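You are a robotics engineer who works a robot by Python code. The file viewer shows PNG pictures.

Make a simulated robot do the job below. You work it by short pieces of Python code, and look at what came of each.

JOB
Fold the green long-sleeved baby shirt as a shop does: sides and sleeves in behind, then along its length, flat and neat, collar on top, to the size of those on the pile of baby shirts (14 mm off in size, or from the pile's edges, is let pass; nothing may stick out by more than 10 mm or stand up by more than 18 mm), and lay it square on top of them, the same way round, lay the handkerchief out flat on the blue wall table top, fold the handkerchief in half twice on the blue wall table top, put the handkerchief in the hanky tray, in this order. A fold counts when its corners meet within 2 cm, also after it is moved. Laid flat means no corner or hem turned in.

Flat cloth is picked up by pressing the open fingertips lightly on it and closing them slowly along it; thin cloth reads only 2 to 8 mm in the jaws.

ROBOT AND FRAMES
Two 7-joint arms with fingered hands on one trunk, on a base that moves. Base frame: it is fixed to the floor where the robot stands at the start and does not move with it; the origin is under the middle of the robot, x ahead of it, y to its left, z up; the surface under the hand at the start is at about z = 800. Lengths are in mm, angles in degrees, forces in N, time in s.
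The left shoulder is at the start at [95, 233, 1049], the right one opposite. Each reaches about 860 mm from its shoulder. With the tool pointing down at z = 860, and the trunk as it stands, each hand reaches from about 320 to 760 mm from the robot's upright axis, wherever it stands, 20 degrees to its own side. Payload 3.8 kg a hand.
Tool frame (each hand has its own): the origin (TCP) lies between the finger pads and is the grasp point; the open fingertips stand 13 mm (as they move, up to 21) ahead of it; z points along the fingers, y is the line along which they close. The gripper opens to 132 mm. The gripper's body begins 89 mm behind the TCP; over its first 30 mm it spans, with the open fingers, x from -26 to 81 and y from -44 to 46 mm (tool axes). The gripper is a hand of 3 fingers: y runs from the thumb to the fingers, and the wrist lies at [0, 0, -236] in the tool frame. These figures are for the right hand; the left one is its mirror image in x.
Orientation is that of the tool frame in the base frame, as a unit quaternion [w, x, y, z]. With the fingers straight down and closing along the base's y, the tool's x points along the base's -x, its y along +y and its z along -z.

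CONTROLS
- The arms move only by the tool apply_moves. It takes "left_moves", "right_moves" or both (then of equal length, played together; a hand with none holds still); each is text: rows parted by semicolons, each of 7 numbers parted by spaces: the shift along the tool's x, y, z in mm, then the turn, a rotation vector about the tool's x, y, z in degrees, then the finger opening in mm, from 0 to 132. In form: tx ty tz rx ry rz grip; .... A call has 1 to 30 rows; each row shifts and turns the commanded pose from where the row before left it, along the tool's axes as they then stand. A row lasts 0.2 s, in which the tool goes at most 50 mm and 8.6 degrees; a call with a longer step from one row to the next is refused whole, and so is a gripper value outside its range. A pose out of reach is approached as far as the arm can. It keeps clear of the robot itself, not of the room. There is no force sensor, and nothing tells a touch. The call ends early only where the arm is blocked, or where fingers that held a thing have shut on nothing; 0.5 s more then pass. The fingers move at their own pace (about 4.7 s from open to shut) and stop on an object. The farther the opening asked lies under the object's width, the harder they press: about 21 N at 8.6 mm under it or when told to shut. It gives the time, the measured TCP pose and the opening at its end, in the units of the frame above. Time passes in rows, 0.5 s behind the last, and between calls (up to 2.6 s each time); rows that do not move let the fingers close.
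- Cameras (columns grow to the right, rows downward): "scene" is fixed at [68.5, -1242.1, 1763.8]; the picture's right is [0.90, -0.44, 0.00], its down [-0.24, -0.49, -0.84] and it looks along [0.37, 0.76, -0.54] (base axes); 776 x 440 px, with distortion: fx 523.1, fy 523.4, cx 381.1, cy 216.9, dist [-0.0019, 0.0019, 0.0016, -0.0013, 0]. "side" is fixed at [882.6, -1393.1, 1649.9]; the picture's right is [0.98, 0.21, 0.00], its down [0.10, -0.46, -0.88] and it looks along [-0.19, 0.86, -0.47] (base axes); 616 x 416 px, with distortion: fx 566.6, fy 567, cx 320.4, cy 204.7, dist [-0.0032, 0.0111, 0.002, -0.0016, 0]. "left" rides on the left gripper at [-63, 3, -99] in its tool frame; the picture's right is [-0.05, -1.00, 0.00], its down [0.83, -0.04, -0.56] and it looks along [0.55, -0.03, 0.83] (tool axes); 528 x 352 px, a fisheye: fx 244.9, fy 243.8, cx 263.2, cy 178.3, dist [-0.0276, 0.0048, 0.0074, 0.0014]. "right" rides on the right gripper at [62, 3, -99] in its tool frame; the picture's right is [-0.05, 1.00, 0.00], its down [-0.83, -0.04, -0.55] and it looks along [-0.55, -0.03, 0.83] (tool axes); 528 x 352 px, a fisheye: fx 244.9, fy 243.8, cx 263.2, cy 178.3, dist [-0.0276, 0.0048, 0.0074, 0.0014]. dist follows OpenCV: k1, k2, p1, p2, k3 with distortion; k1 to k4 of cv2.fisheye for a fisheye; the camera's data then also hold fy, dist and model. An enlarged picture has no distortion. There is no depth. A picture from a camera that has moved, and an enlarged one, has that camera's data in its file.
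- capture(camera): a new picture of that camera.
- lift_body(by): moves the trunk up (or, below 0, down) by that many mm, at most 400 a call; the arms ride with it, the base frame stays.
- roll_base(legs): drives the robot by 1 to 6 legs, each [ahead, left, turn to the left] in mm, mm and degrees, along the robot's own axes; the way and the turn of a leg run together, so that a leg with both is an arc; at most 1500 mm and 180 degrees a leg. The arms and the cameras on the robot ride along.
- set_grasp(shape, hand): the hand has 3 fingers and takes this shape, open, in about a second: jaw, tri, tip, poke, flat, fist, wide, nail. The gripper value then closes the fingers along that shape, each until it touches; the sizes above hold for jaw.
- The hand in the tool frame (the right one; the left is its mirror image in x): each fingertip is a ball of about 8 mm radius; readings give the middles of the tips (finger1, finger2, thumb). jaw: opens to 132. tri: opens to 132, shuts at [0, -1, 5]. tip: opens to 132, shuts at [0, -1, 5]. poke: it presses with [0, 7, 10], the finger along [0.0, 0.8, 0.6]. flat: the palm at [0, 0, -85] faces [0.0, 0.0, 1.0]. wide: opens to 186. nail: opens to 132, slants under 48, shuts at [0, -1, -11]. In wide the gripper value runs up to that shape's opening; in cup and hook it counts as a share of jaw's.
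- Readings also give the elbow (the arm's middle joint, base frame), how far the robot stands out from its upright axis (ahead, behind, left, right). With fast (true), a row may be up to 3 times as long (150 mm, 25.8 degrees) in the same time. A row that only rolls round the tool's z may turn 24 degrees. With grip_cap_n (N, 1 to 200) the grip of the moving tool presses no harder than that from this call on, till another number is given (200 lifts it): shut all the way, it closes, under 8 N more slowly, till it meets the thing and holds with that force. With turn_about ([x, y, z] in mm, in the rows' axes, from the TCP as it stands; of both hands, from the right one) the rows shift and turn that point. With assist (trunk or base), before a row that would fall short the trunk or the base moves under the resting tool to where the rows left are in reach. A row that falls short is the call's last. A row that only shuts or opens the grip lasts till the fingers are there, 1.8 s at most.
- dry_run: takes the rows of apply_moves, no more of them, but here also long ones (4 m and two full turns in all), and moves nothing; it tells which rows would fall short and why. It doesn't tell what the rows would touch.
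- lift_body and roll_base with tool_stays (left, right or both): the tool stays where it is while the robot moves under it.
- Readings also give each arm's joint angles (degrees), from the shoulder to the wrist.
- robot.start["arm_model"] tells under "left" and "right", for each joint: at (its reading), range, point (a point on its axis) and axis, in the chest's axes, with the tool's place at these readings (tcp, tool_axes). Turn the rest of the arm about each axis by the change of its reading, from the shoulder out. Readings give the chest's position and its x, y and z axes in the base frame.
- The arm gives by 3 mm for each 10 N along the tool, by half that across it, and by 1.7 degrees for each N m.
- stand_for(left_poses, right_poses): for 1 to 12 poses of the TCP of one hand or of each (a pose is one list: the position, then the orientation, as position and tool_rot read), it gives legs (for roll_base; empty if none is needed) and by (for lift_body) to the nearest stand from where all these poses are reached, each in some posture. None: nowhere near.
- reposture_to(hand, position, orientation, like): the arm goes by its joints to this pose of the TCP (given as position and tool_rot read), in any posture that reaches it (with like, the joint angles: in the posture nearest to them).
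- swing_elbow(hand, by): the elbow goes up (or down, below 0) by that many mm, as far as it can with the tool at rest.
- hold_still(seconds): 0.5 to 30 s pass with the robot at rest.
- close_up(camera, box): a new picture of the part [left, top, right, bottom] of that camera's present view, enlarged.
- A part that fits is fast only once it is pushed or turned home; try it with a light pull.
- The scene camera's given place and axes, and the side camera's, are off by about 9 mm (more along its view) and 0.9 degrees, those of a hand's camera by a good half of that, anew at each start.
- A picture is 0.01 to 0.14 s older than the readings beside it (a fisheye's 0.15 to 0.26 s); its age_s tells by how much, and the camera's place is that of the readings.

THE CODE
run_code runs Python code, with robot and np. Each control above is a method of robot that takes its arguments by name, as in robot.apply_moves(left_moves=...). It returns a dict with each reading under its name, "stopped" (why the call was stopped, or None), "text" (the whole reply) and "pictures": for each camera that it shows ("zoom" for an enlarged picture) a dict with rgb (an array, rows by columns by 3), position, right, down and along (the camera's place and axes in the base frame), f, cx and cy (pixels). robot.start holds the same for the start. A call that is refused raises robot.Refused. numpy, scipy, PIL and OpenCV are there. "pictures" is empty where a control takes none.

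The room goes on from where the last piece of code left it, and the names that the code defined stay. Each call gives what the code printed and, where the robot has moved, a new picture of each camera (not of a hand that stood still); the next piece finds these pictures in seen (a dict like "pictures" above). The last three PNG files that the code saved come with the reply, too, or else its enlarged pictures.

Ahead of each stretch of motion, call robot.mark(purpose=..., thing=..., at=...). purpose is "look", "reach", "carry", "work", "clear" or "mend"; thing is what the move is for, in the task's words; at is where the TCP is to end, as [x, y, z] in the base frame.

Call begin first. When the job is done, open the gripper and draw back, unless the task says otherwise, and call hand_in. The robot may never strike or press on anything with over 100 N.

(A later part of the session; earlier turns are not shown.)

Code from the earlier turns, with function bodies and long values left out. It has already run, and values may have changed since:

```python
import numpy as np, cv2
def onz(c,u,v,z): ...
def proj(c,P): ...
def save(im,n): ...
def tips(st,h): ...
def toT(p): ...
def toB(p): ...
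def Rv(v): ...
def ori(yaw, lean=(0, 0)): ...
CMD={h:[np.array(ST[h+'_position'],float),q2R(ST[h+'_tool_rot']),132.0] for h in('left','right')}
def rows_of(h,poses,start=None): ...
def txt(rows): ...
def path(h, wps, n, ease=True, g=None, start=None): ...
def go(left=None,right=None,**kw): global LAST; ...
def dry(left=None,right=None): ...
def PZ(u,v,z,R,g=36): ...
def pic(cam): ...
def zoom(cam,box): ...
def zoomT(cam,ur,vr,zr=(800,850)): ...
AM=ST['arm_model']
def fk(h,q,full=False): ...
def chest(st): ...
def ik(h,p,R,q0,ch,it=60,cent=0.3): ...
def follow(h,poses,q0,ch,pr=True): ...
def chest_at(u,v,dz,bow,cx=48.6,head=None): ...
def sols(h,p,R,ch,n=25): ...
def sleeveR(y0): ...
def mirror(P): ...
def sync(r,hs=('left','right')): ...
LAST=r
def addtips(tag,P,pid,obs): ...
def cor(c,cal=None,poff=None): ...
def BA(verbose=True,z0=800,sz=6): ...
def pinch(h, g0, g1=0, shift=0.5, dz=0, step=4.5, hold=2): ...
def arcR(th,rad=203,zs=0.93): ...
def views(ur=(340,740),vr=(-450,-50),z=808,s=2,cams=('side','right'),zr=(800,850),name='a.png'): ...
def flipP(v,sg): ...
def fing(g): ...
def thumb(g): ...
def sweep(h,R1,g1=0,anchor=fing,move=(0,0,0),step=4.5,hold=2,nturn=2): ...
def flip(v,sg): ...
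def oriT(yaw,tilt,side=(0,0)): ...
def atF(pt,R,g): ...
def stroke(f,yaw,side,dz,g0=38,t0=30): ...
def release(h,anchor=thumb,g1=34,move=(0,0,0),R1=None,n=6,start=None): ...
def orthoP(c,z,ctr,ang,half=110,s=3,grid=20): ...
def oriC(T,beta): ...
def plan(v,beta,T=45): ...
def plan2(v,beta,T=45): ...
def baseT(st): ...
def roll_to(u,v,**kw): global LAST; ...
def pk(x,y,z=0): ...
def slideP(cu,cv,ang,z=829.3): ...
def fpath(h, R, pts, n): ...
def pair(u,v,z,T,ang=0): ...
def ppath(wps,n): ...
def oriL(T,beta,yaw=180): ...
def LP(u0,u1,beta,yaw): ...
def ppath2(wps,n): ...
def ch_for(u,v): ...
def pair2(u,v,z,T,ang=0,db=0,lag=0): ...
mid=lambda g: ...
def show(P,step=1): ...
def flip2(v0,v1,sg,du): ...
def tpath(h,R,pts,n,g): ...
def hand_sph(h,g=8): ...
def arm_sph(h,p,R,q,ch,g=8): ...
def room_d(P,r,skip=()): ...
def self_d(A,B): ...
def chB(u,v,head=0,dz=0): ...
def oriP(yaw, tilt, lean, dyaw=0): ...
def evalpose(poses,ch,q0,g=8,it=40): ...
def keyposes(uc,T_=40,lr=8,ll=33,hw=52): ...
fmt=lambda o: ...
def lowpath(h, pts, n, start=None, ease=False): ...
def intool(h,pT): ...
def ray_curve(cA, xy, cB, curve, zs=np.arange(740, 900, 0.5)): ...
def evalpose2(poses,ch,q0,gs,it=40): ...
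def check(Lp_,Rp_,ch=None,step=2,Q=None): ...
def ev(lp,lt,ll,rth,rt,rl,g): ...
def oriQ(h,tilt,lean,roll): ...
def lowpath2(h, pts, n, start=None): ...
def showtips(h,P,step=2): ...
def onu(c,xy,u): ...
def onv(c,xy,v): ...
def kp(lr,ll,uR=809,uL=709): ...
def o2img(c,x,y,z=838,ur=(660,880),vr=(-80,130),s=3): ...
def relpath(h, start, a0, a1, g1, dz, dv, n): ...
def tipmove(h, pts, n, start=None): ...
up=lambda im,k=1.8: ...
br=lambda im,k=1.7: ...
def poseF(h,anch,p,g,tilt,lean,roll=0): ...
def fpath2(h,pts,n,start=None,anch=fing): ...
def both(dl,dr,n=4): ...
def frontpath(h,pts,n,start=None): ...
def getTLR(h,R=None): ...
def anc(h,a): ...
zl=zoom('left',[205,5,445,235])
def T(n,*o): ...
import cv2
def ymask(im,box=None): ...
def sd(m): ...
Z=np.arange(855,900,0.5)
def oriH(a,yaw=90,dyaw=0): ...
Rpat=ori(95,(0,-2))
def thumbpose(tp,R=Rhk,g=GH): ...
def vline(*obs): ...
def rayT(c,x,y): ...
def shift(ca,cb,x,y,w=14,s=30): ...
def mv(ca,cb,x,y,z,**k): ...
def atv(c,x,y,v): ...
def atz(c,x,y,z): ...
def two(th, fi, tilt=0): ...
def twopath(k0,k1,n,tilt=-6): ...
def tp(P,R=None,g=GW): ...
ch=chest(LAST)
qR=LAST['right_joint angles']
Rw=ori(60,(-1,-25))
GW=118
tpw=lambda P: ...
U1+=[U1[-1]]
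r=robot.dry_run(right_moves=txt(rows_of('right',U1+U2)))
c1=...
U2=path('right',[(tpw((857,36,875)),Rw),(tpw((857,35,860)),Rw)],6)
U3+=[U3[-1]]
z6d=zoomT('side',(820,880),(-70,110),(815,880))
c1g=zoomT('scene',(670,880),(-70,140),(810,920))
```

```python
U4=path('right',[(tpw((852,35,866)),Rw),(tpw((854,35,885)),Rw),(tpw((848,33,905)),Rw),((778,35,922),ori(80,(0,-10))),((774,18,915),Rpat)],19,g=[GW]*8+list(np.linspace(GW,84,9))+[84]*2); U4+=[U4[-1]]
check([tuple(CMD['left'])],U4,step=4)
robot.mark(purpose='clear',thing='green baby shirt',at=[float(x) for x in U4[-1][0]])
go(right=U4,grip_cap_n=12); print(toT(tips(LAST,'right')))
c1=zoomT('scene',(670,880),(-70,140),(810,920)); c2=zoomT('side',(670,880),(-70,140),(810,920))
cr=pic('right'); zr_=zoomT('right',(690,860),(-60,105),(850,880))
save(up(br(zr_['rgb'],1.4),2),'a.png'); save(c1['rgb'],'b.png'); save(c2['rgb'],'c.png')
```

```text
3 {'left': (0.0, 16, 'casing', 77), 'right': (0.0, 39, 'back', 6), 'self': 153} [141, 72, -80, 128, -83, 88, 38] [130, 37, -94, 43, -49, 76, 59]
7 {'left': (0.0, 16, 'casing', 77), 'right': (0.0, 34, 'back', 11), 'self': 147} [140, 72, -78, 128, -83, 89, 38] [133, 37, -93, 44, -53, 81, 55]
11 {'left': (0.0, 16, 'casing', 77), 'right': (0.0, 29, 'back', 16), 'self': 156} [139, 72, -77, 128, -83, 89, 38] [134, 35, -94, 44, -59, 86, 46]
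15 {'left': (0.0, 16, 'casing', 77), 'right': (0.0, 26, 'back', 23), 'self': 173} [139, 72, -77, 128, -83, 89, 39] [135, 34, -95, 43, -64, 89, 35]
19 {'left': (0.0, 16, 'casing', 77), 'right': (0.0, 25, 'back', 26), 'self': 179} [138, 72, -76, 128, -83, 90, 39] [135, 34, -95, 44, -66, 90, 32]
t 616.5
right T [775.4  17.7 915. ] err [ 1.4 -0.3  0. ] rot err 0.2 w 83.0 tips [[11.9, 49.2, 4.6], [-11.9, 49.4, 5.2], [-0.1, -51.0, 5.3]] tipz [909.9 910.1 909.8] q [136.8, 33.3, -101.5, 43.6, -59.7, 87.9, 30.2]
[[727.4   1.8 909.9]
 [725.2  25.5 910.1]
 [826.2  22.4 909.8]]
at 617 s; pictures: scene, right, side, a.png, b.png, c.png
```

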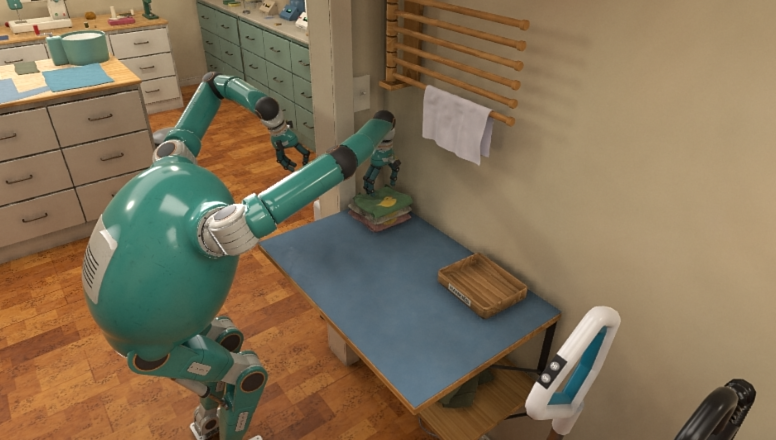

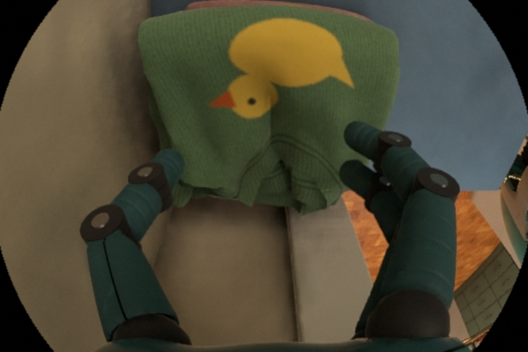

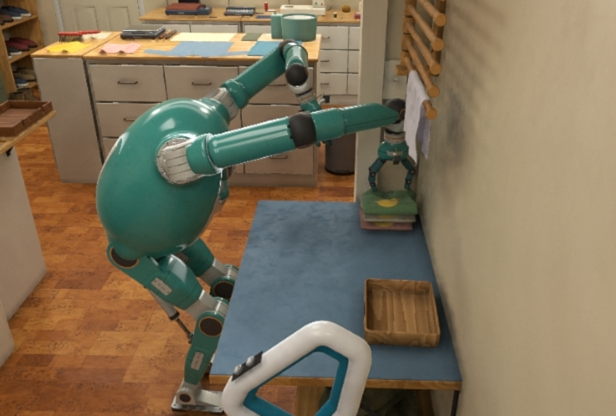

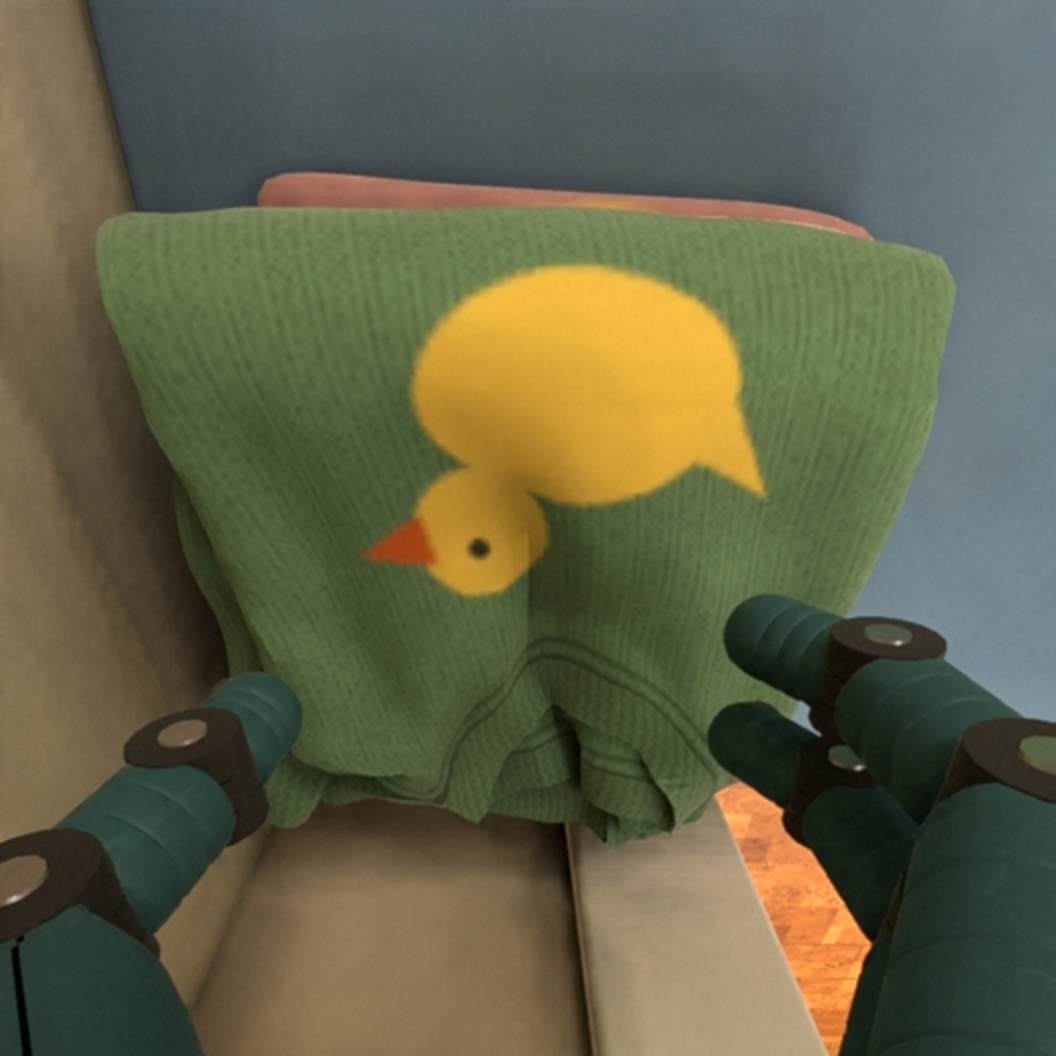

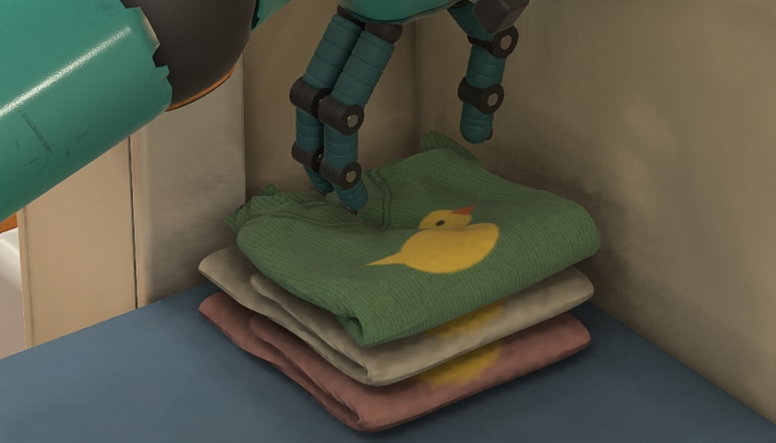

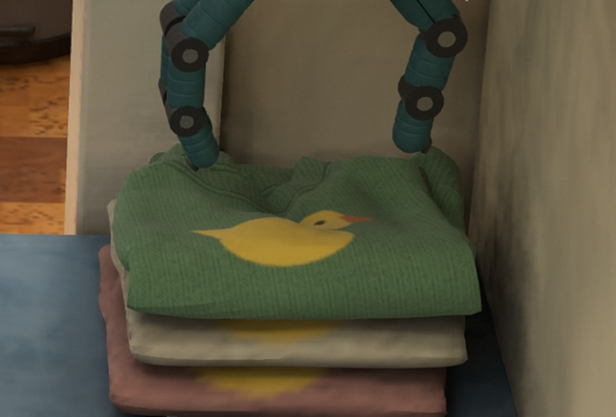

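```python
def duck(zc,seed,c1,s1p,c2,s2p,step=30):
    mr=ymask(zc['rgb'],seed); s1,s2=sd(ymask(c1['rgb'],s1p)),sd(ymask(c2['rgb'],s2p))
    cnt=max(cv2.findContours(mr,cv2.RETR_EXTERNAL,cv2.CHAIN_APPROX_NONE)[0],key=len)[:,0]; out=[]
    for x,y in cnt[::step]:
        P=np.array([onz(cor(zc),x,y,z) for z in Z]); a=np.round(proj(cor(c1),P)).astype(int); b=np.round(proj(cor(c2),P)).astype(int)
        e=np.abs(s1[a[:,1],a[:,0]])+np.abs(s2[b[:,1],b[:,0]]); k=e.argmin(); out.append(np.round(toT(P[k])).astype(int).tolist())
    print(out)
duck(zr_,(290,190),c1,(450,252),c2,(280,243),24)
for x,y in((48,125),(88,250),(115,335),(138,410)): print('R far',[atz(zr_,x,y,z)[:2] for z in(852,858,864,876)])
for x,y in((477,142),(466,205),(425,305)): print('R near',[atz(zr_,x,y,z)[:2] for z in(862,868,874)])
for x,y in((60,107),(260,104),(460,124)): print('R fold',[atz(zr_,x,y,z)[:2] for z in(858,864,870)])
for x,y in((150,86),(400,102)): print('pink',[atz(zr_,x,y,z)[:2] for z in(808,814)])
print('side far',atv(c2,481,300,-58),atv(c2,474,245,-45),atz(c2,471,215,854),'near',atz(c2,112,225,866))
T('far shoulder ridge',(zr_,165,380),(c1,425,150),(c2,365,157))
```

```text
[[771, -52, 878], [779, -50, 896], [787, -46, 892], [794, -39, 884], [795, -31, 882], [790, -23, 880], [790, -16, 876], [797, -9, 881], [807, 2, 874], [796, 2, 874], [786, 11, 872], [775, 8, 868], [774, -4, 873], [777, -16, 884], [770, -16, 882], [760, -13, 880], [750, -15, 879], [740, -20, 878], [729, -18, 875], [725, -20, 879], [731, -29, 880], [734, -37, 882], [738, -44, 880], [747, -49, 878], [755, -52, 876], [764, -53, 877]]
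R far [array([863.2, -52. ]), array([860. , -51.8]), array([856.9, -51.7]), array([850.7, -51.4])]
R far [array([860.6,  -2.8]), array([857.6,  -4.5]), array([854.5,  -6.1]), array([848.5,  -9.4])]
R far [array([858.1,  45.9]), array([855.2,  42.5]), array([852.3,  39. ]), array([846.4,  32.2])]
R far [array([855.7, 106.8]), array([852.8, 101.1]), array([850. ,  95.4]), array([844.3,  84.1])]
R near [array([689.7, -52.7]), array([693.1, -52.5]), array([696.6, -52.3])]
R near [array([684.3, -30.8]), array([687.9, -31.4]), array([691.6, -32.1])]
R near [array([685.3,  16. ]), array([688.9,  13.6]), array([692.5,  11.1])]
R fold [array([853.5, -57.5]), array([850.6, -57.1]), array([847.7, -56.8])]
R fold [array([776.3, -61.2]), array([776.4, -60.7]), array([776.4, -60.2])]
R fold [array([696.8, -58.2]), array([699.9, -57.8]), array([703. , -57.4])]
pink [array([830.3, -70.2]), array([828.8, -69.5])]
pink [array([705. , -68.9]), array([707.1, -68.3])]
side far [852.9 -58.  864.5] [849.4 -45.  885.7] [861.7  47.2 854. ] near [688.5   5.4 866. ]
far shoulder ridge [815.6  53.  883. ] [6.4 0.2 6.2]
at 617 s; pictures: none, as the robot has not moved
```

```python
V1=path('right',[((777,-20,908),Rpat),((778,-34,895),Rpat),((778,-35,872),Rpat)],11,g=84); V1+=[V1[-1]]*3
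Rn=ori(97,(0,-20)); GN=72
def tn(P): return thumbpose(P,Rn,GN)
V2=path('right',[((778,-35,895),Rpat),((772,-75,900),ori(96,(0,-9))),(tn((806,-100,855)),ori(97,(0,-18))),(tn((806,-90,818)),Rn)],17,start=V1[-1],g=[84]*4+list(np.linspace(84,GN,6))+[GN]*7); V2+=[V2[-1]]
showtips('right',V1+V2,4); check([tuple(CMD['left'])],V1+V2,step=5)
```

```text
[725.  -1. 909.] [723.  23. 910.] [825.  20. 911.] 84
[728. -33. 903.] [726. -10. 904.] [828. -13. 905.] 84
[729. -51. 875.] [727. -27. 876.] [829. -30. 877.] 84
[729. -51. 866.] [727. -27. 867.] [829. -30. 868.] 84
[729. -51. 888.] [727. -27. 889.] [829. -30. 889.] 84
[726. -89. 893.] [723. -65. 896.] [821. -67. 897.] 79
[ 721. -118.  863.] [718. -95. 869.] [808. -97. 870.] 72
[ 718. -116.  819.] [715. -93. 827.] [806. -94. 828.] 72
[ 719. -111.  809.] [716. -89. 818.] [806. -90. 818.] 72
4 {'left': (0.0, 16, 'casing', 77), 'right': (0.0, 27, 'back', 23), 'self': 210} [141, 72, -80, 128, -83, 88, 38] [135, 39, -99, 48, -63, 88, 30]
9 {'left': (0.0, 16, 'casing', 77), 'right': (0.0, 30, 'pile', 14), 'self': 232} [140, 72, -78, 128, -83, 89, 38] [131, 41, -98, 52, -66, 85, 30]
14 {'left': (0.0, 16, 'casing', 77), 'right': (0.0, 30, 'pile', 15), 'self': 232} [139, 72, -77, 128, -83, 89, 39] [131, 41, -96, 52, -67, 85, 30]
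19 {'left': (0.0, 16, 'casing', 77), 'right': (0.0, 29, 'back', 26), 'self': 251} [139, 72, -77, 128, -83, 89, 39] [131, 48, -93, 56, -65, 86, 27]
24 {'left': (0.0, 16, 'casing', 77), 'right': (0.0, 35, 'hanky', 8), 'self': 299} [138, 71, -76, 128, -83, 90, 39] [124, 59, -89, 63, -62, 80, 22]
29 {'left': (0.0, 16, 'casing', 77), 'right': (0.0, 41, 'table', 3), 'self': 313} [138, 71, -76, 128, -83, 90, 39] [117, 59, -87, 65, -61, 74, 19]
31 {'left': (0.0, 16, 'casing', 77), 'right': (0.0, 41, 'table', -1), 'self': 313} [138, 71, -76, 128, -83, 90, 39] [116, 59, -86, 65, -62, 74, 20]
at 617 s; pictures: none, as the robot has not moved
```

```python
Rn=ori(97,(0,-9))
V2=path('right',[((778,-35,893),Rpat),((772,-72,895),ori(96,(0,-4))),(tn((808,-90,860)),ori(97,(0,-7))),(tn((806,-86,818)),Rn)],16,start=V1[-1],g=[84]*4+list(np.linspace(84,GN,6))+[GN]*6); V2+=[V2[-1]]
showtips('right',V2,2); check([tuple(CMD['left'])],V2,step=2)
```

```text
[729. -51. 870.] [727. -27. 871.] [829. -30. 872.] 84
[729. -51. 886.] [727. -27. 887.] [829. -30. 887.] 84
[727. -65. 889.] [725. -41. 890.] [827. -43. 891.] 84
[725. -90. 889.] [723. -66. 890.] [820. -68. 891.] 79
[ 723. -106.  874.] [720. -83. 877.] [813. -84. 877.] 74
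[ 721. -113.  853.] [718. -89. 856.] [808. -90. 856.] 72
[ 719. -111.  832.] [716. -88. 835.] [806. -89. 836.] 72
[ 719. -109.  817.] [716. -86. 820.] [806. -87. 821.] 72
[ 719. -108.  814.] [716. -85. 817.] [806. -86. 818.] 72
[ 719. -108.  814.] [716. -85. 817.] [806. -86. 818.] 72
1 {'left': (0.0, 16, 'casing', 77), 'right': (0.0, 30, 'pile', 22), 'self': 232} [141, 72, -80, 128, -83, 88, 38] [133, 41, -100, 51, -64, 85, 29]
3 {'left': (0.0, 16, 'casing', 77), 'right': (0.0, 29, 'back', 22), 'self': 231} [140, 72, -78, 128, -83, 89, 38] [133, 42, -98, 51, -65, 86, 29]
5 {'left': (0.0, 16, 'casing', 77), 'right': (0.0, 29, 'back', 27), 'self': 251} [139, 72, -77, 128, -83, 89, 39] [132, 47, -96, 55, -66, 86, 28]
7 {'left': (0.0, 16, 'casing', 77), 'right': (0.0, 30, 'hanky', 24), 'self': 269} [139, 72, -77, 128, -83, 89, 39] [130, 51, -94, 59, -67, 85, 27]
9 {'left': (0.0, 16, 'casing', 77), 'right': (0.0, 32, 'hanky', 24), 'self': 280} [138, 71, -76, 128, -83, 90, 39] [127, 54, -93, 63, -67, 83, 26]
11 {'left': (0.0, 16, 'casing', 77), 'right': (0.0, 35, 'pile', 24), 'self': 284} [138, 71, -76, 128, -83, 90, 39] [125, 55, -92, 64, -68, 80, 26]
13 {'left': (0.0, 16, 'casing', 77), 'right': (0.0, 37, 'table', 13), 'self': 285} [138, 71, -76, 128, -83, 90, 39] [122, 55, -91, 65, -69, 78, 27]
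15 {'left': (0.0, 16, 'casing', 77), 'right': (0.0, 37, 'table', 4), 'self': 285} [138, 71, -76, 128, -83, 90, 39] [121, 55, -90, 65, -69, 78, 27]
16 {'left': (0.0, 16, 'casing', 77), 'right': (0.0, 37, 'table', 4), 'self': 285} [138, 71, -76, 128, -83, 90, 39] [120, 55, -89, 65, -70, 78, 27]
at 617 s; pictures: none, as the robot has not moved
```

```python
robot.mark(purpose='work',thing='green baby shirt: pat the fold flat',at=[float(x) for x in V1[-1][0]])
go(right=V1,grip_cap_n=12)
robot.mark(purpose='mend',thing='pink baby shirt that crept: nudge the pile back to its place',at=[float(x) for x in V2[-1][0]])
go(right=V2,grip_cap_n=12); print(toT(tips(LAST,'right')))
c1=zoomT('scene',(670,880),(-70,140),(810,920)); c2=zoomT('side',(670,880),(-70,140),(810,920))
cr=pic('right'); save(up(br(cr['rgb'],1.5),2),'a.png'); save(c1['rgb'],'b.png'); save(c2['rgb'],'c.png')
```

```text
t 619.4
right T [779.4 -35.  875.3] err [1.4 0.  3.3] rot err 0.4 w 83.3 tips [[12.1, 50.5, 4.5], [-12.1, 49.8, 5.1], [-0.1, -51.5, 4.2]] tipz [869.9 870.3 871.5] q [133.9, 40.9, -104.4, 51.8, -60.2, 81.9, 28.6]
t 622.9
right T [762.9 -92.1 821.3] err [ 1.5 -0.1  0. ] rot err 0.3 w 71.5 tips [[12.3, 43.9, 4.4], [-11.6, 44.6, 5.6], [-0.5, -45.2, 4.7]] tipz [814.3 816.9 817.5] q [126.8, 53.9, -101.9, 64.5, -60.6, 72.9, 23.6]
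[[ 720.8 -108.8  814.3]
 [ 717.2  -85.3  816.9]
 [ 807.7  -85.4  817.5]]
at 623 s; pictures: scene, right, side, a.png, b.png, c.png
```

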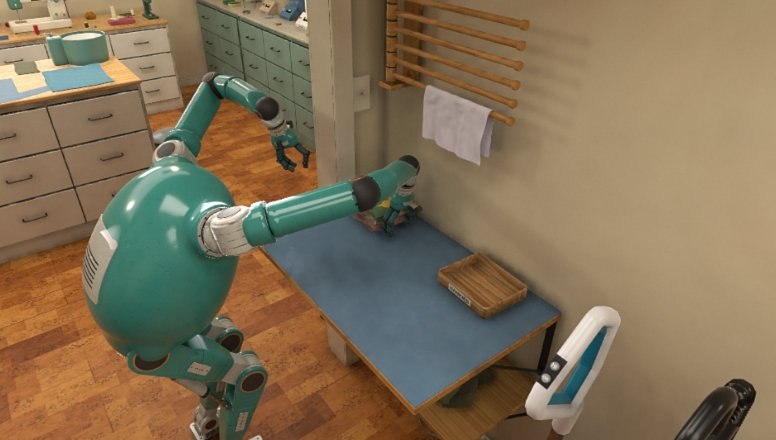

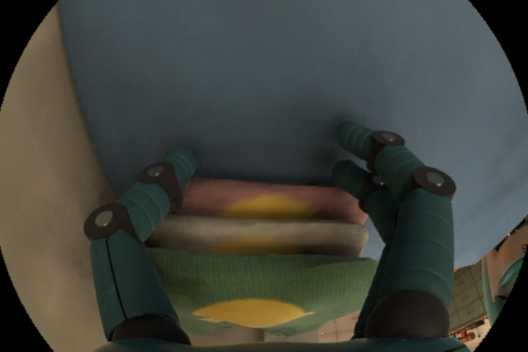

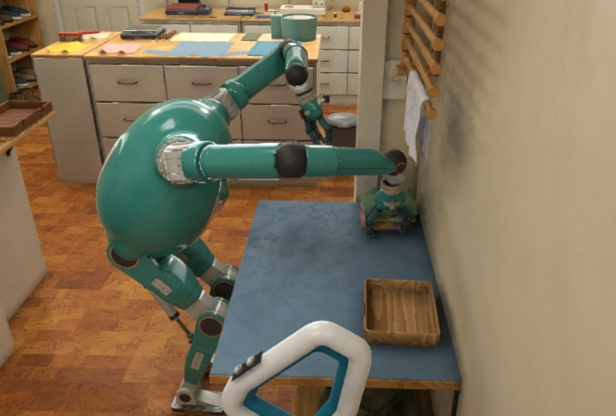

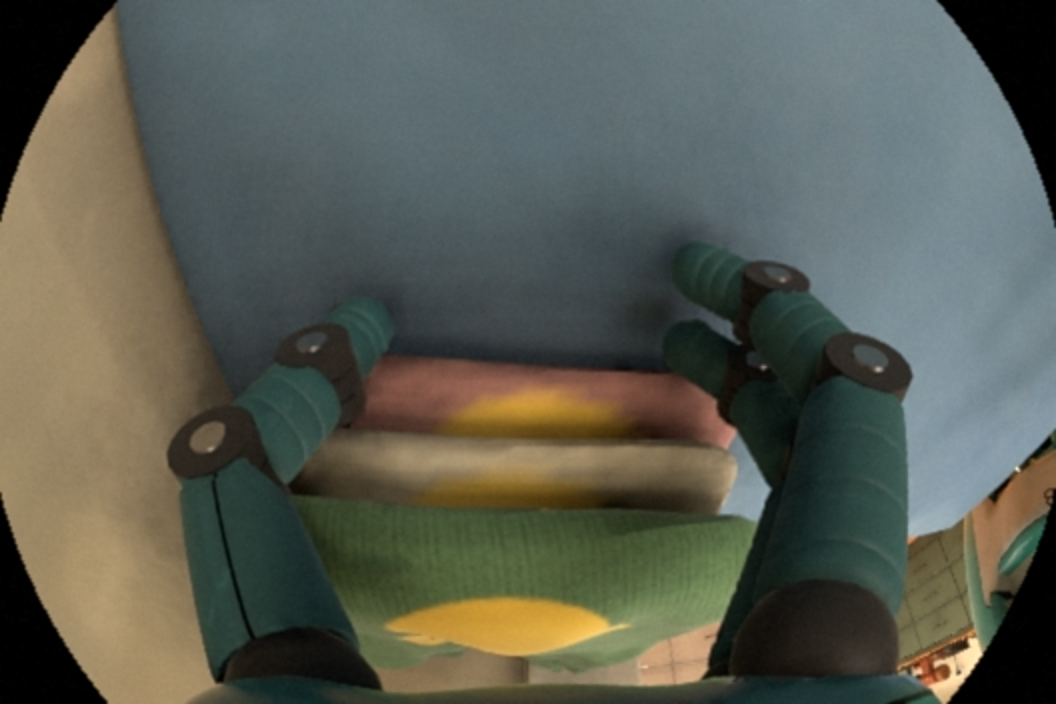

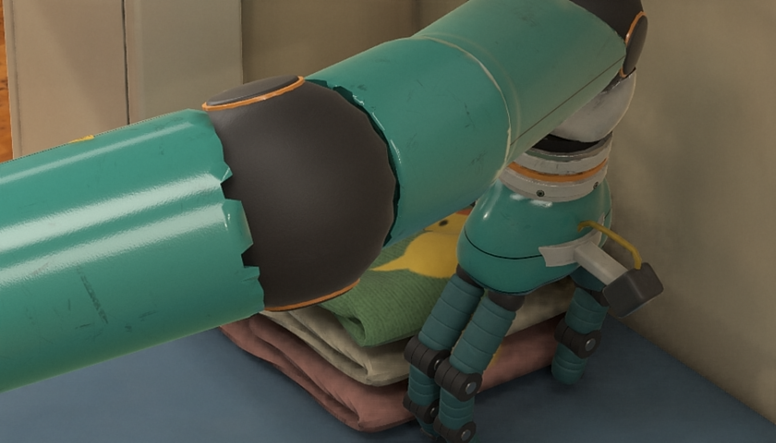

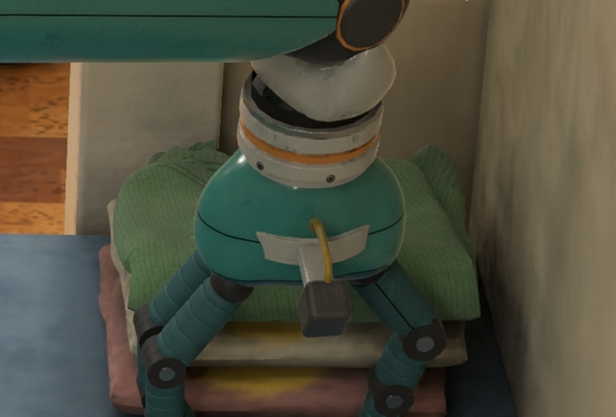

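```python
V3=path('right',[(tn((806,-69,818)),Rn)],3,ease=False); V3+=[V3[-1]]
go(right=V3,grip_cap_n=12); print(toT(tips(LAST,'right')))
c1h=zoomT('scene',(670,880),(-70,140),(810,920)); save(c1h['rgb'],'b.png')
for nm,(x,y,z) in {'beige corner':(372,376,830),'pink corner':(355,418,806),'green near fold':(362,330,858),'tail':(378,266,876)}.items(): print(nm,mv(c1,c1h,x,y,z,s=12,w=11))
```

```text
t 623.8
right T [762.3 -75.2 821.2] err [ 0.9 -0.2 -0.1] rot err 0.2 w 71.8 tips [[12.3, 43.9, 4.4], [-11.6, 44.6, 5.6], [-0.5, -45.2, 4.7]] tipz [814.1 816.7 817.4] q [127.1, 52.1, -101.7, 64.4, -60.8, 72.7, 25.4]
[[720.2 -91.9 814.1]
 [716.6 -68.4 816.7]
 [807.1 -68.5 817.4]]
beige corner (array([-0.8,  7.9]), 0.96)
pink corner (array([-0.4,  8.6]), 0.96)
green near fold (array([-0.2,  8.7]), 0.98)
tail (array([-1.1,  8.4]), 0.99)
at 624 s; pictures: scene, right, side, b.png
```

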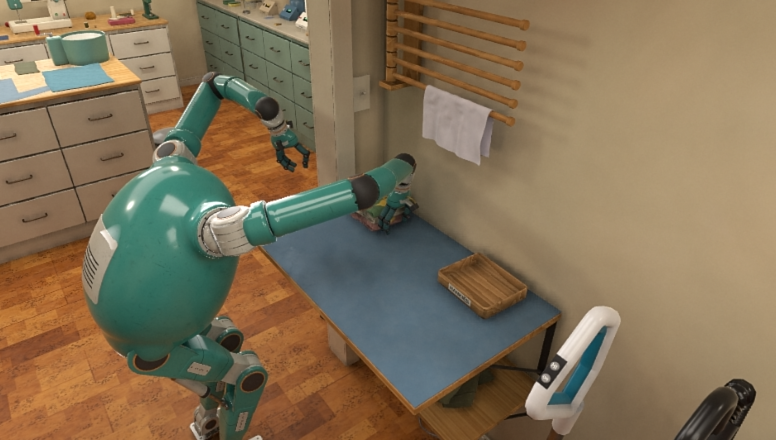

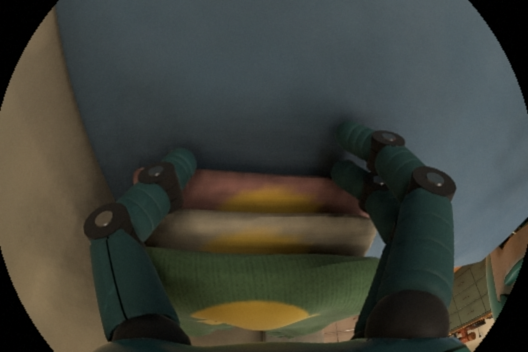

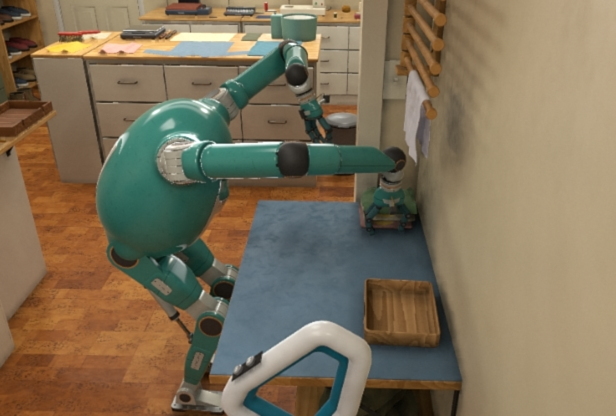

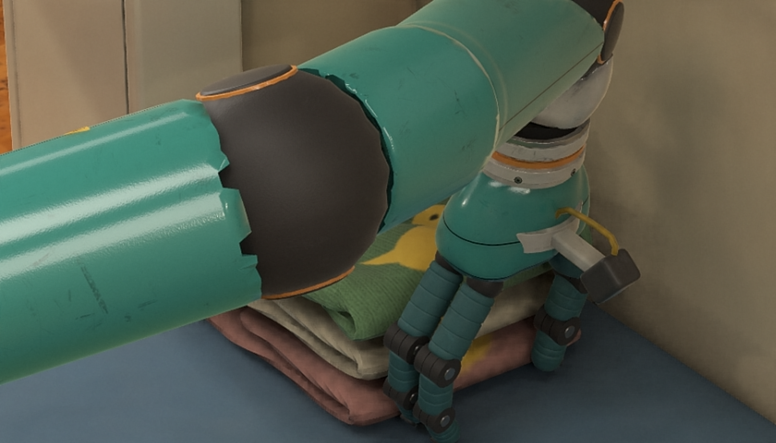

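```python
print(AM['left']['range']); print(LAST['trunk travel left (down, up)'], toT(LAST['chest position']), np.round(np.array(LAST['chest axes']),2))
zh=zoomT('scene',(760,815),(-420,-160),(1150,1320)); zs=zoomT('side',(760,815),(-420,-160),(1150,1320))
save(up(br(zh['rgb'],1.2),2),'a.png'); save(up(br(zs['rgb'],1.2),2),'b.png')
rng=np.random.default_rng(0)
def bestik(h,P,R,ch,n=8):
    rg=np.array(AM[h]['range']); out=[]
    for k in range(n):
        q0=rg[:,0]+(rg[:,1]-rg[:,0])*(0.2+0.6*rng.random(7)); q,e,m,el=ik(h,toB(P),R,q0,ch,it=70)
        if e<1: out.append((round(m),np.round(q).astype(int).tolist(),np.round(toT(el)).astype(int).tolist()))
    return sorted(out,reverse=True)[:3]
for bu in(20,70):
  for a in(120,135):
    ch=chB(bu,-285,0,0)
    print(bu,a,'L',bestik('left',(778,-190,1172),oriH(a),ch)); print(bu,a,'R',bestik('right',(782,-382,1170),oriH(a),ch))
```

```text
[[-66.0, 170.0], [-23.0, 147.0], [-147.0, 147.0], [2.0, 144.0], [-164.0, 164.0], [-115.0, 115.0], [-172.0, 172.0]]
[-337.0, 144.0] [ 164.4   87.7 1035.9] [[ 0.8  0.1 -0.5]
 [-0.2  1.   0. ]
 [ 0.5  0.1  0.9]]
20 120 L [(54, [99, 44, -49, 90, -38, -58, -92], [416, 52, 976]), (54, [96, 42, -45, 90, -40, -57, -95], [415, 47, 963]), (54, [96, 41, -44, 90, -40, -56, -96], [414, 45, 958])]
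20 120 R [(55, [94, 40, -41, 89, -41, -54, -97], [413, -610, 949]), (48, [113, 51, -73, 90, -31, -67, -76], [418, -635, 1050]), (44, [85, 21, -15, 88, -47, -38, -119], [394, -537, 874])]
20 135 L [(55, [90, 32, -35, 78, -75, -47, -76], [408, 9, 912]), (44, [84, 21, -18, 78, 91, 33, 101], [393, -35, 871]), (28, [83, 5, 3, 78, -117, -17, -70], [371, -106, 847])]
20 135 R [(55, [99, 41, -56, 78, -63, -60, -69], [420, -607, 971]), (51, [103, 44, -64, 78, -59, -64, -66], [423, -611, 993]), (43, [112, 46, -79, 78, -51, -72, -61], [426, -612, 1034])]
70 120 L [(42, [80, 21, -16, 102, -42, -45, -128], [429, -24, 851]), (41, [107, 54, -65, 103, -31, -73, -86], [459, 85, 1029]), (24, [86, 35, -31, 102, 140, 56, 68], [447, 33, 901])]
70 120 R [(43, [82, 27, -22, 101, -42, -49, -120], [437, -572, 868]), (42, [96, 48, -50, 102, -36, -66, -96], [457, -644, 972]), (42, [90, 42, -39, 102, -39, -60, -104], [453, -627, 934])]
70 135 L [(52, [82, 30, -28, 92, -72, -45, -90], [437, 13, 872]), (51, [92, 43, -50, 93, -62, -62, -81], [455, 58, 943]), (37, [77, 14, -10, 92, 97, 27, 84], [412, -55, 827])]
70 135 R [(52, [85, 36, -36, 92, -69, -51, -85], [445, -604, 897]), (52, [83, 32, -31, 92, 109, 47, 93], [440, -591, 880]), (49, [80, 26, -23, 91, -76, -40, -90], [431, -567, 857])]
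at 624 s; pictures: a.png, b.png
```

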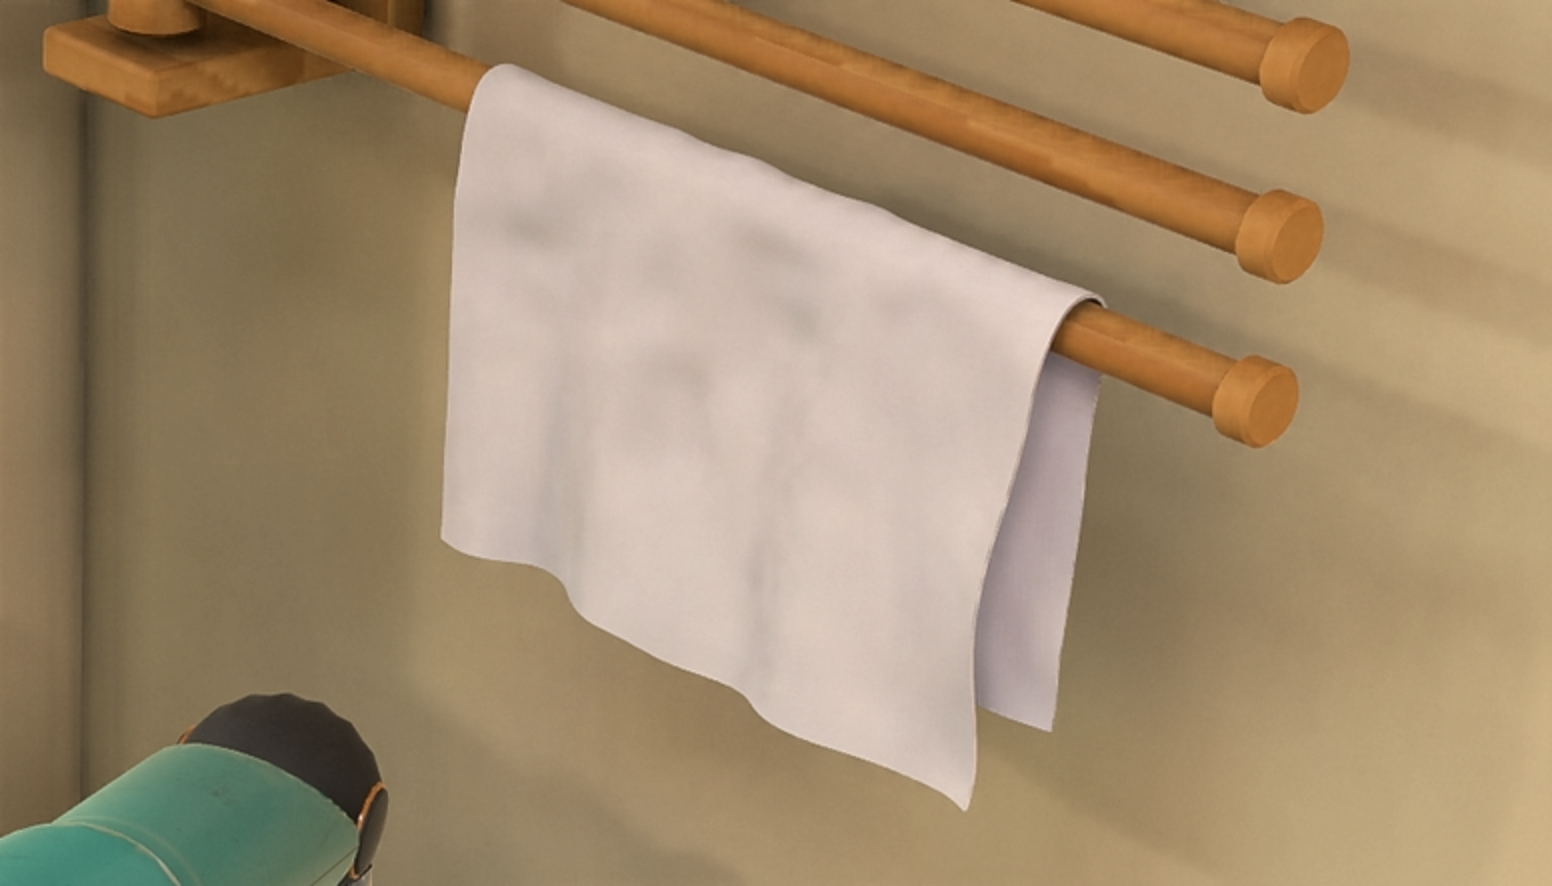

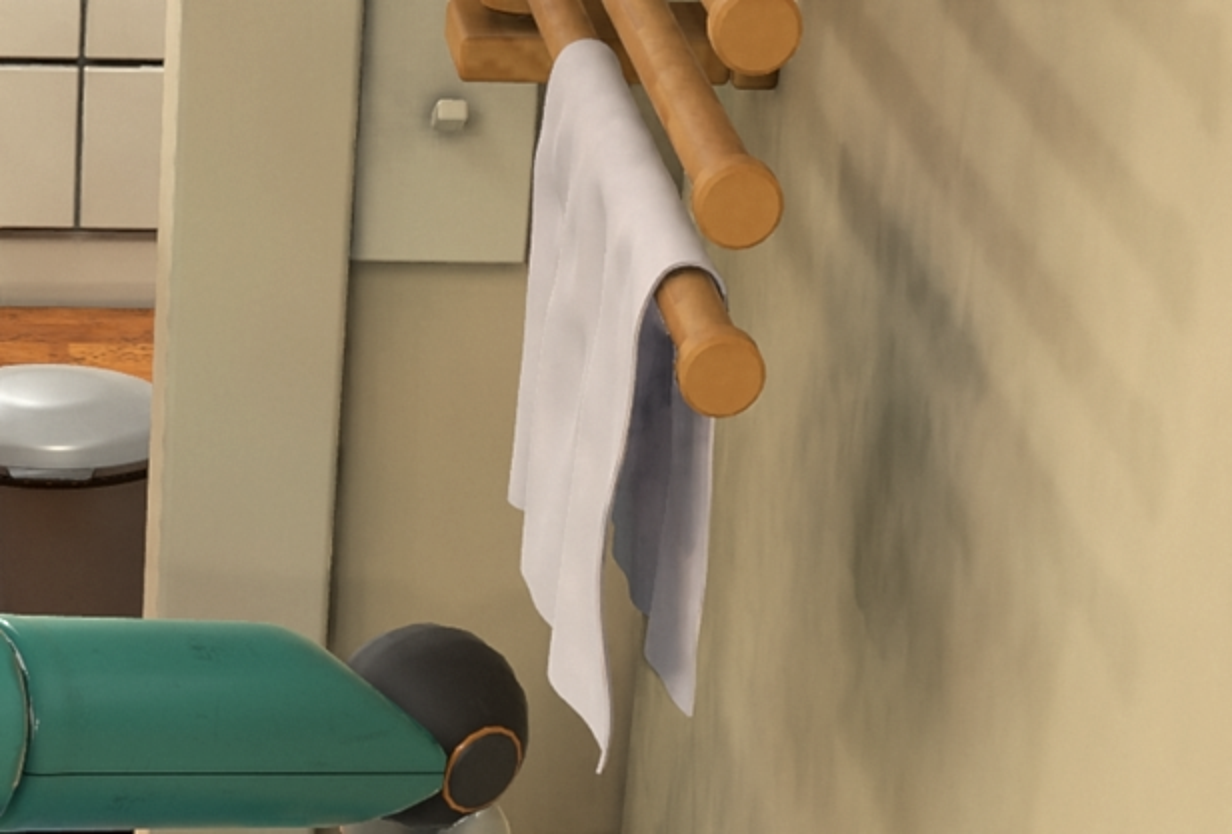

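```python
W1=path('right',[(tn((804,-95,825)),Rn),((735,-125,865),ori(95,(-12,-7))),((680,-130,940),ori(92,(-40,-5)))],14,g=[GN]*3+list(np.linspace(GN,40,11)))
check([tuple(CMD['left'])],W1,step=3)
r=robot.dry_run(right_moves=txt(rows_of('right',W1))); print(r['text'][:200])
robot.mark(purpose='clear',thing='pile of baby shirts',at=[float(x) for x in W1[-1][0]])
go(right=W1)
c1=zoomT('scene',(670,880),(-70,140),(810,920)); c2=zoomT('side',(670,880),(-70,140),(810,920))
save(c1['rgb'],'b.png'); save(c2['rgb'],'c.png')
print(toT(LAST['left_elbow']),toT(LAST['right_elbow']),LAST['stands out'])
```

```text
2 {'left': (0.0, 16, 'casing', 77), 'right': (0.0, 41, 'table', 12), 'self': 292} [141, 72, -80, 128, -83, 88, 38] [126, 57, -98, 68, -64, 74, 26]
5 {'left': (0.0, 16, 'casing', 77), 'right': (0.0, 41, 'table', 41), 'self': 280} [140, 72, -78, 128, -83, 89, 38] [129, 70, -97, 91, -77, 67, 40]
8 {'left': (0.0, 16, 'casing', 77), 'right': (0.0, 35, 'pile', 64), 'self': 269} [139, 72, -77, 128, -83, 89, 38] [131, 80, -93, 109, -92, 64, 55]
11 {'left': (0.0, 16, 'casing', 77), 'right': (0.0, 20, 'pile', 83), 'self': 260} [139, 72, -77, 128, -83, 90, 39] [130, 87, -89, 124, -106, 64, 69]
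13 {'left': (0.0, 16, 'casing', 77), 'right': (0.0, 17, 'pile', 89), 'self': 257} [139, 71, -76, 128, -83, 90, 39] [128, 88, -85, 127, -110, 66, 73]
every row is in reach
right fingertips at the last pose, as now bent (base frame): [[667.0, -19.0, 907.0], [661.0, 4.0, 908.0], [730.0, 5.0, 966.0]]
t 627.6
right T [ 681.4 -130.2  940.1] err [ 1.4 -0.2  0.1] rot err 0.3 w 40.3 tips [[12.0, 28.1, 4.9], [-12.0, 26.8, 5.2], [-0.3, -29.5, 4.3]] tipz [917.5 919.5 955.9] q [147.7, 87.3, -109.3, 126.9, -109.9, 57.7, 75.8]
[ 438.  503. 1194.] [ 368.5 -395.6 1175.8] [610.0, 280.0, 480.0, 560.0]
at 628 s; pictures: scene, right, side, b.png, c.png
```

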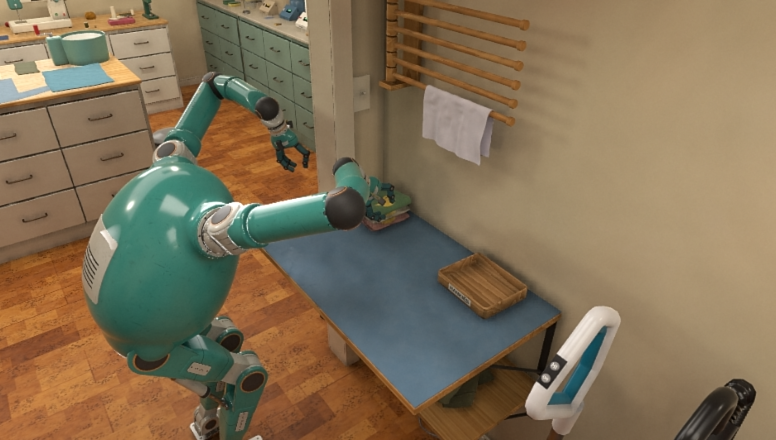

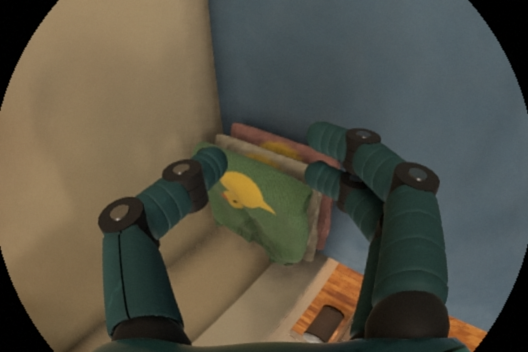

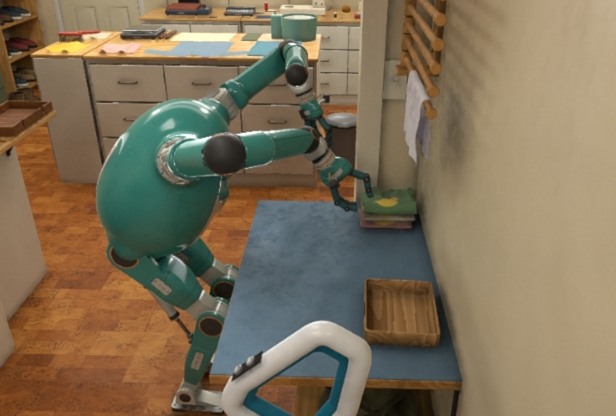

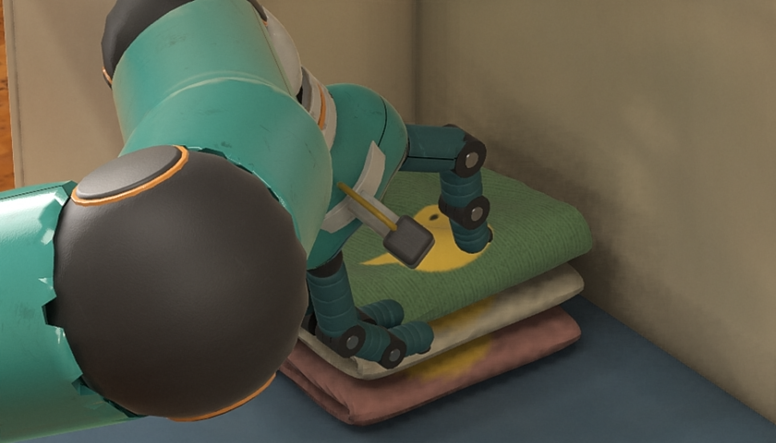

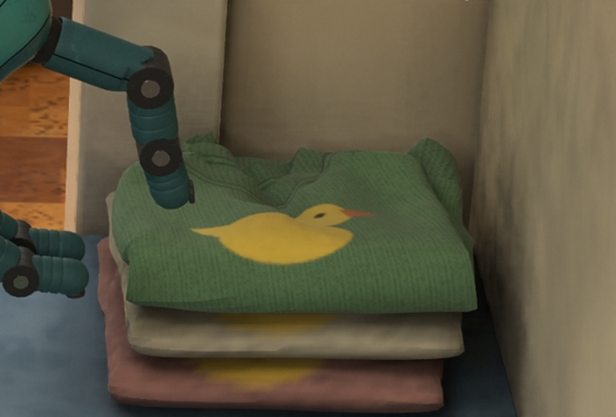

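```python
robot.mark(purpose='reach',thing='handkerchief on the rack',at=[float(x) for x in toB((780,-382,1170))])
r=roll_to(20,-250)
c1=zoomT('scene',(670,880),(-70,140),(810,920)); c2=zoomT('side',(670,880),(-70,140),(810,920))
cl=pic('left'); zl=zoomT('left',(685,865),(-60,112),(802,885))
save(up(br(zl['rgb'],1.4),2),'a.png'); save(c1['rgb'],'b.png'); save(c2['rgb'],'c.png')
print(toT(LAST['left_elbow']),toT(LAST['right_elbow']),toT(LAST['chest position']))
```

```text
stopped None base (array([  18.8, -249.9]), 9.5)
left T [ 475.9 -134.1  976.2] err [0. 0. 0.] rot err 0.0 w 28.3 tips [[-11.2, 22.9, 5.7], [11.9, 22.6, 5.4], [0.1, -23.7, 4.0]] tipz [968.6 962.3 978.2] q [143.9, 72.5, -82.7, 128.2, -82.1, 85.9, 37.6]
right T [ 585.9 -470.1  939.6] err [0. 0. 0.] rot err 0.0 w 40.8 tips [[12.0, 28.1, 4.9], [-11.6, 27.2, 6.0], [-0.3, -29.5, 4.3]] tipz [917.  918.2 955.4] q [147.6, 87.3, -109.3, 126.8, -109.8, 57.6, 75.7]
Traceback (most recent call last):
  File "code334", line 4, in <module>
    cl=pic('left'); zl=zoomT('left',(685,865),(-60,112),(802,885))
                       ~~~~~^^^^^^^^^^^^^^^^^^^^^^^^^^^^^^^^^^^^^^
  File "code11", line 68, in zoomT
    return zoom(cam,[max(0,uv[:,0].min()),max(0,uv[:,1].min()),min(W,uv[:,0].max()),min(H,uv[:,1].max())])
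  File "code11", line 63, in zoom
    z=robot.close_up(camera=cam,box=[int(b) for b in box])['pictures']['zoom']; z['cam']=cam
      ~~~~~~~~~~~~~~^^^^^^^^^^^^^^^^^^^^^^^^^^^^^^^^^^^^^^
Refused: -16 is not a number from 0 to 352
at 631 s; pictures: scene, right, left, side, 1357_zoom.png, 1359_zoom.png
```

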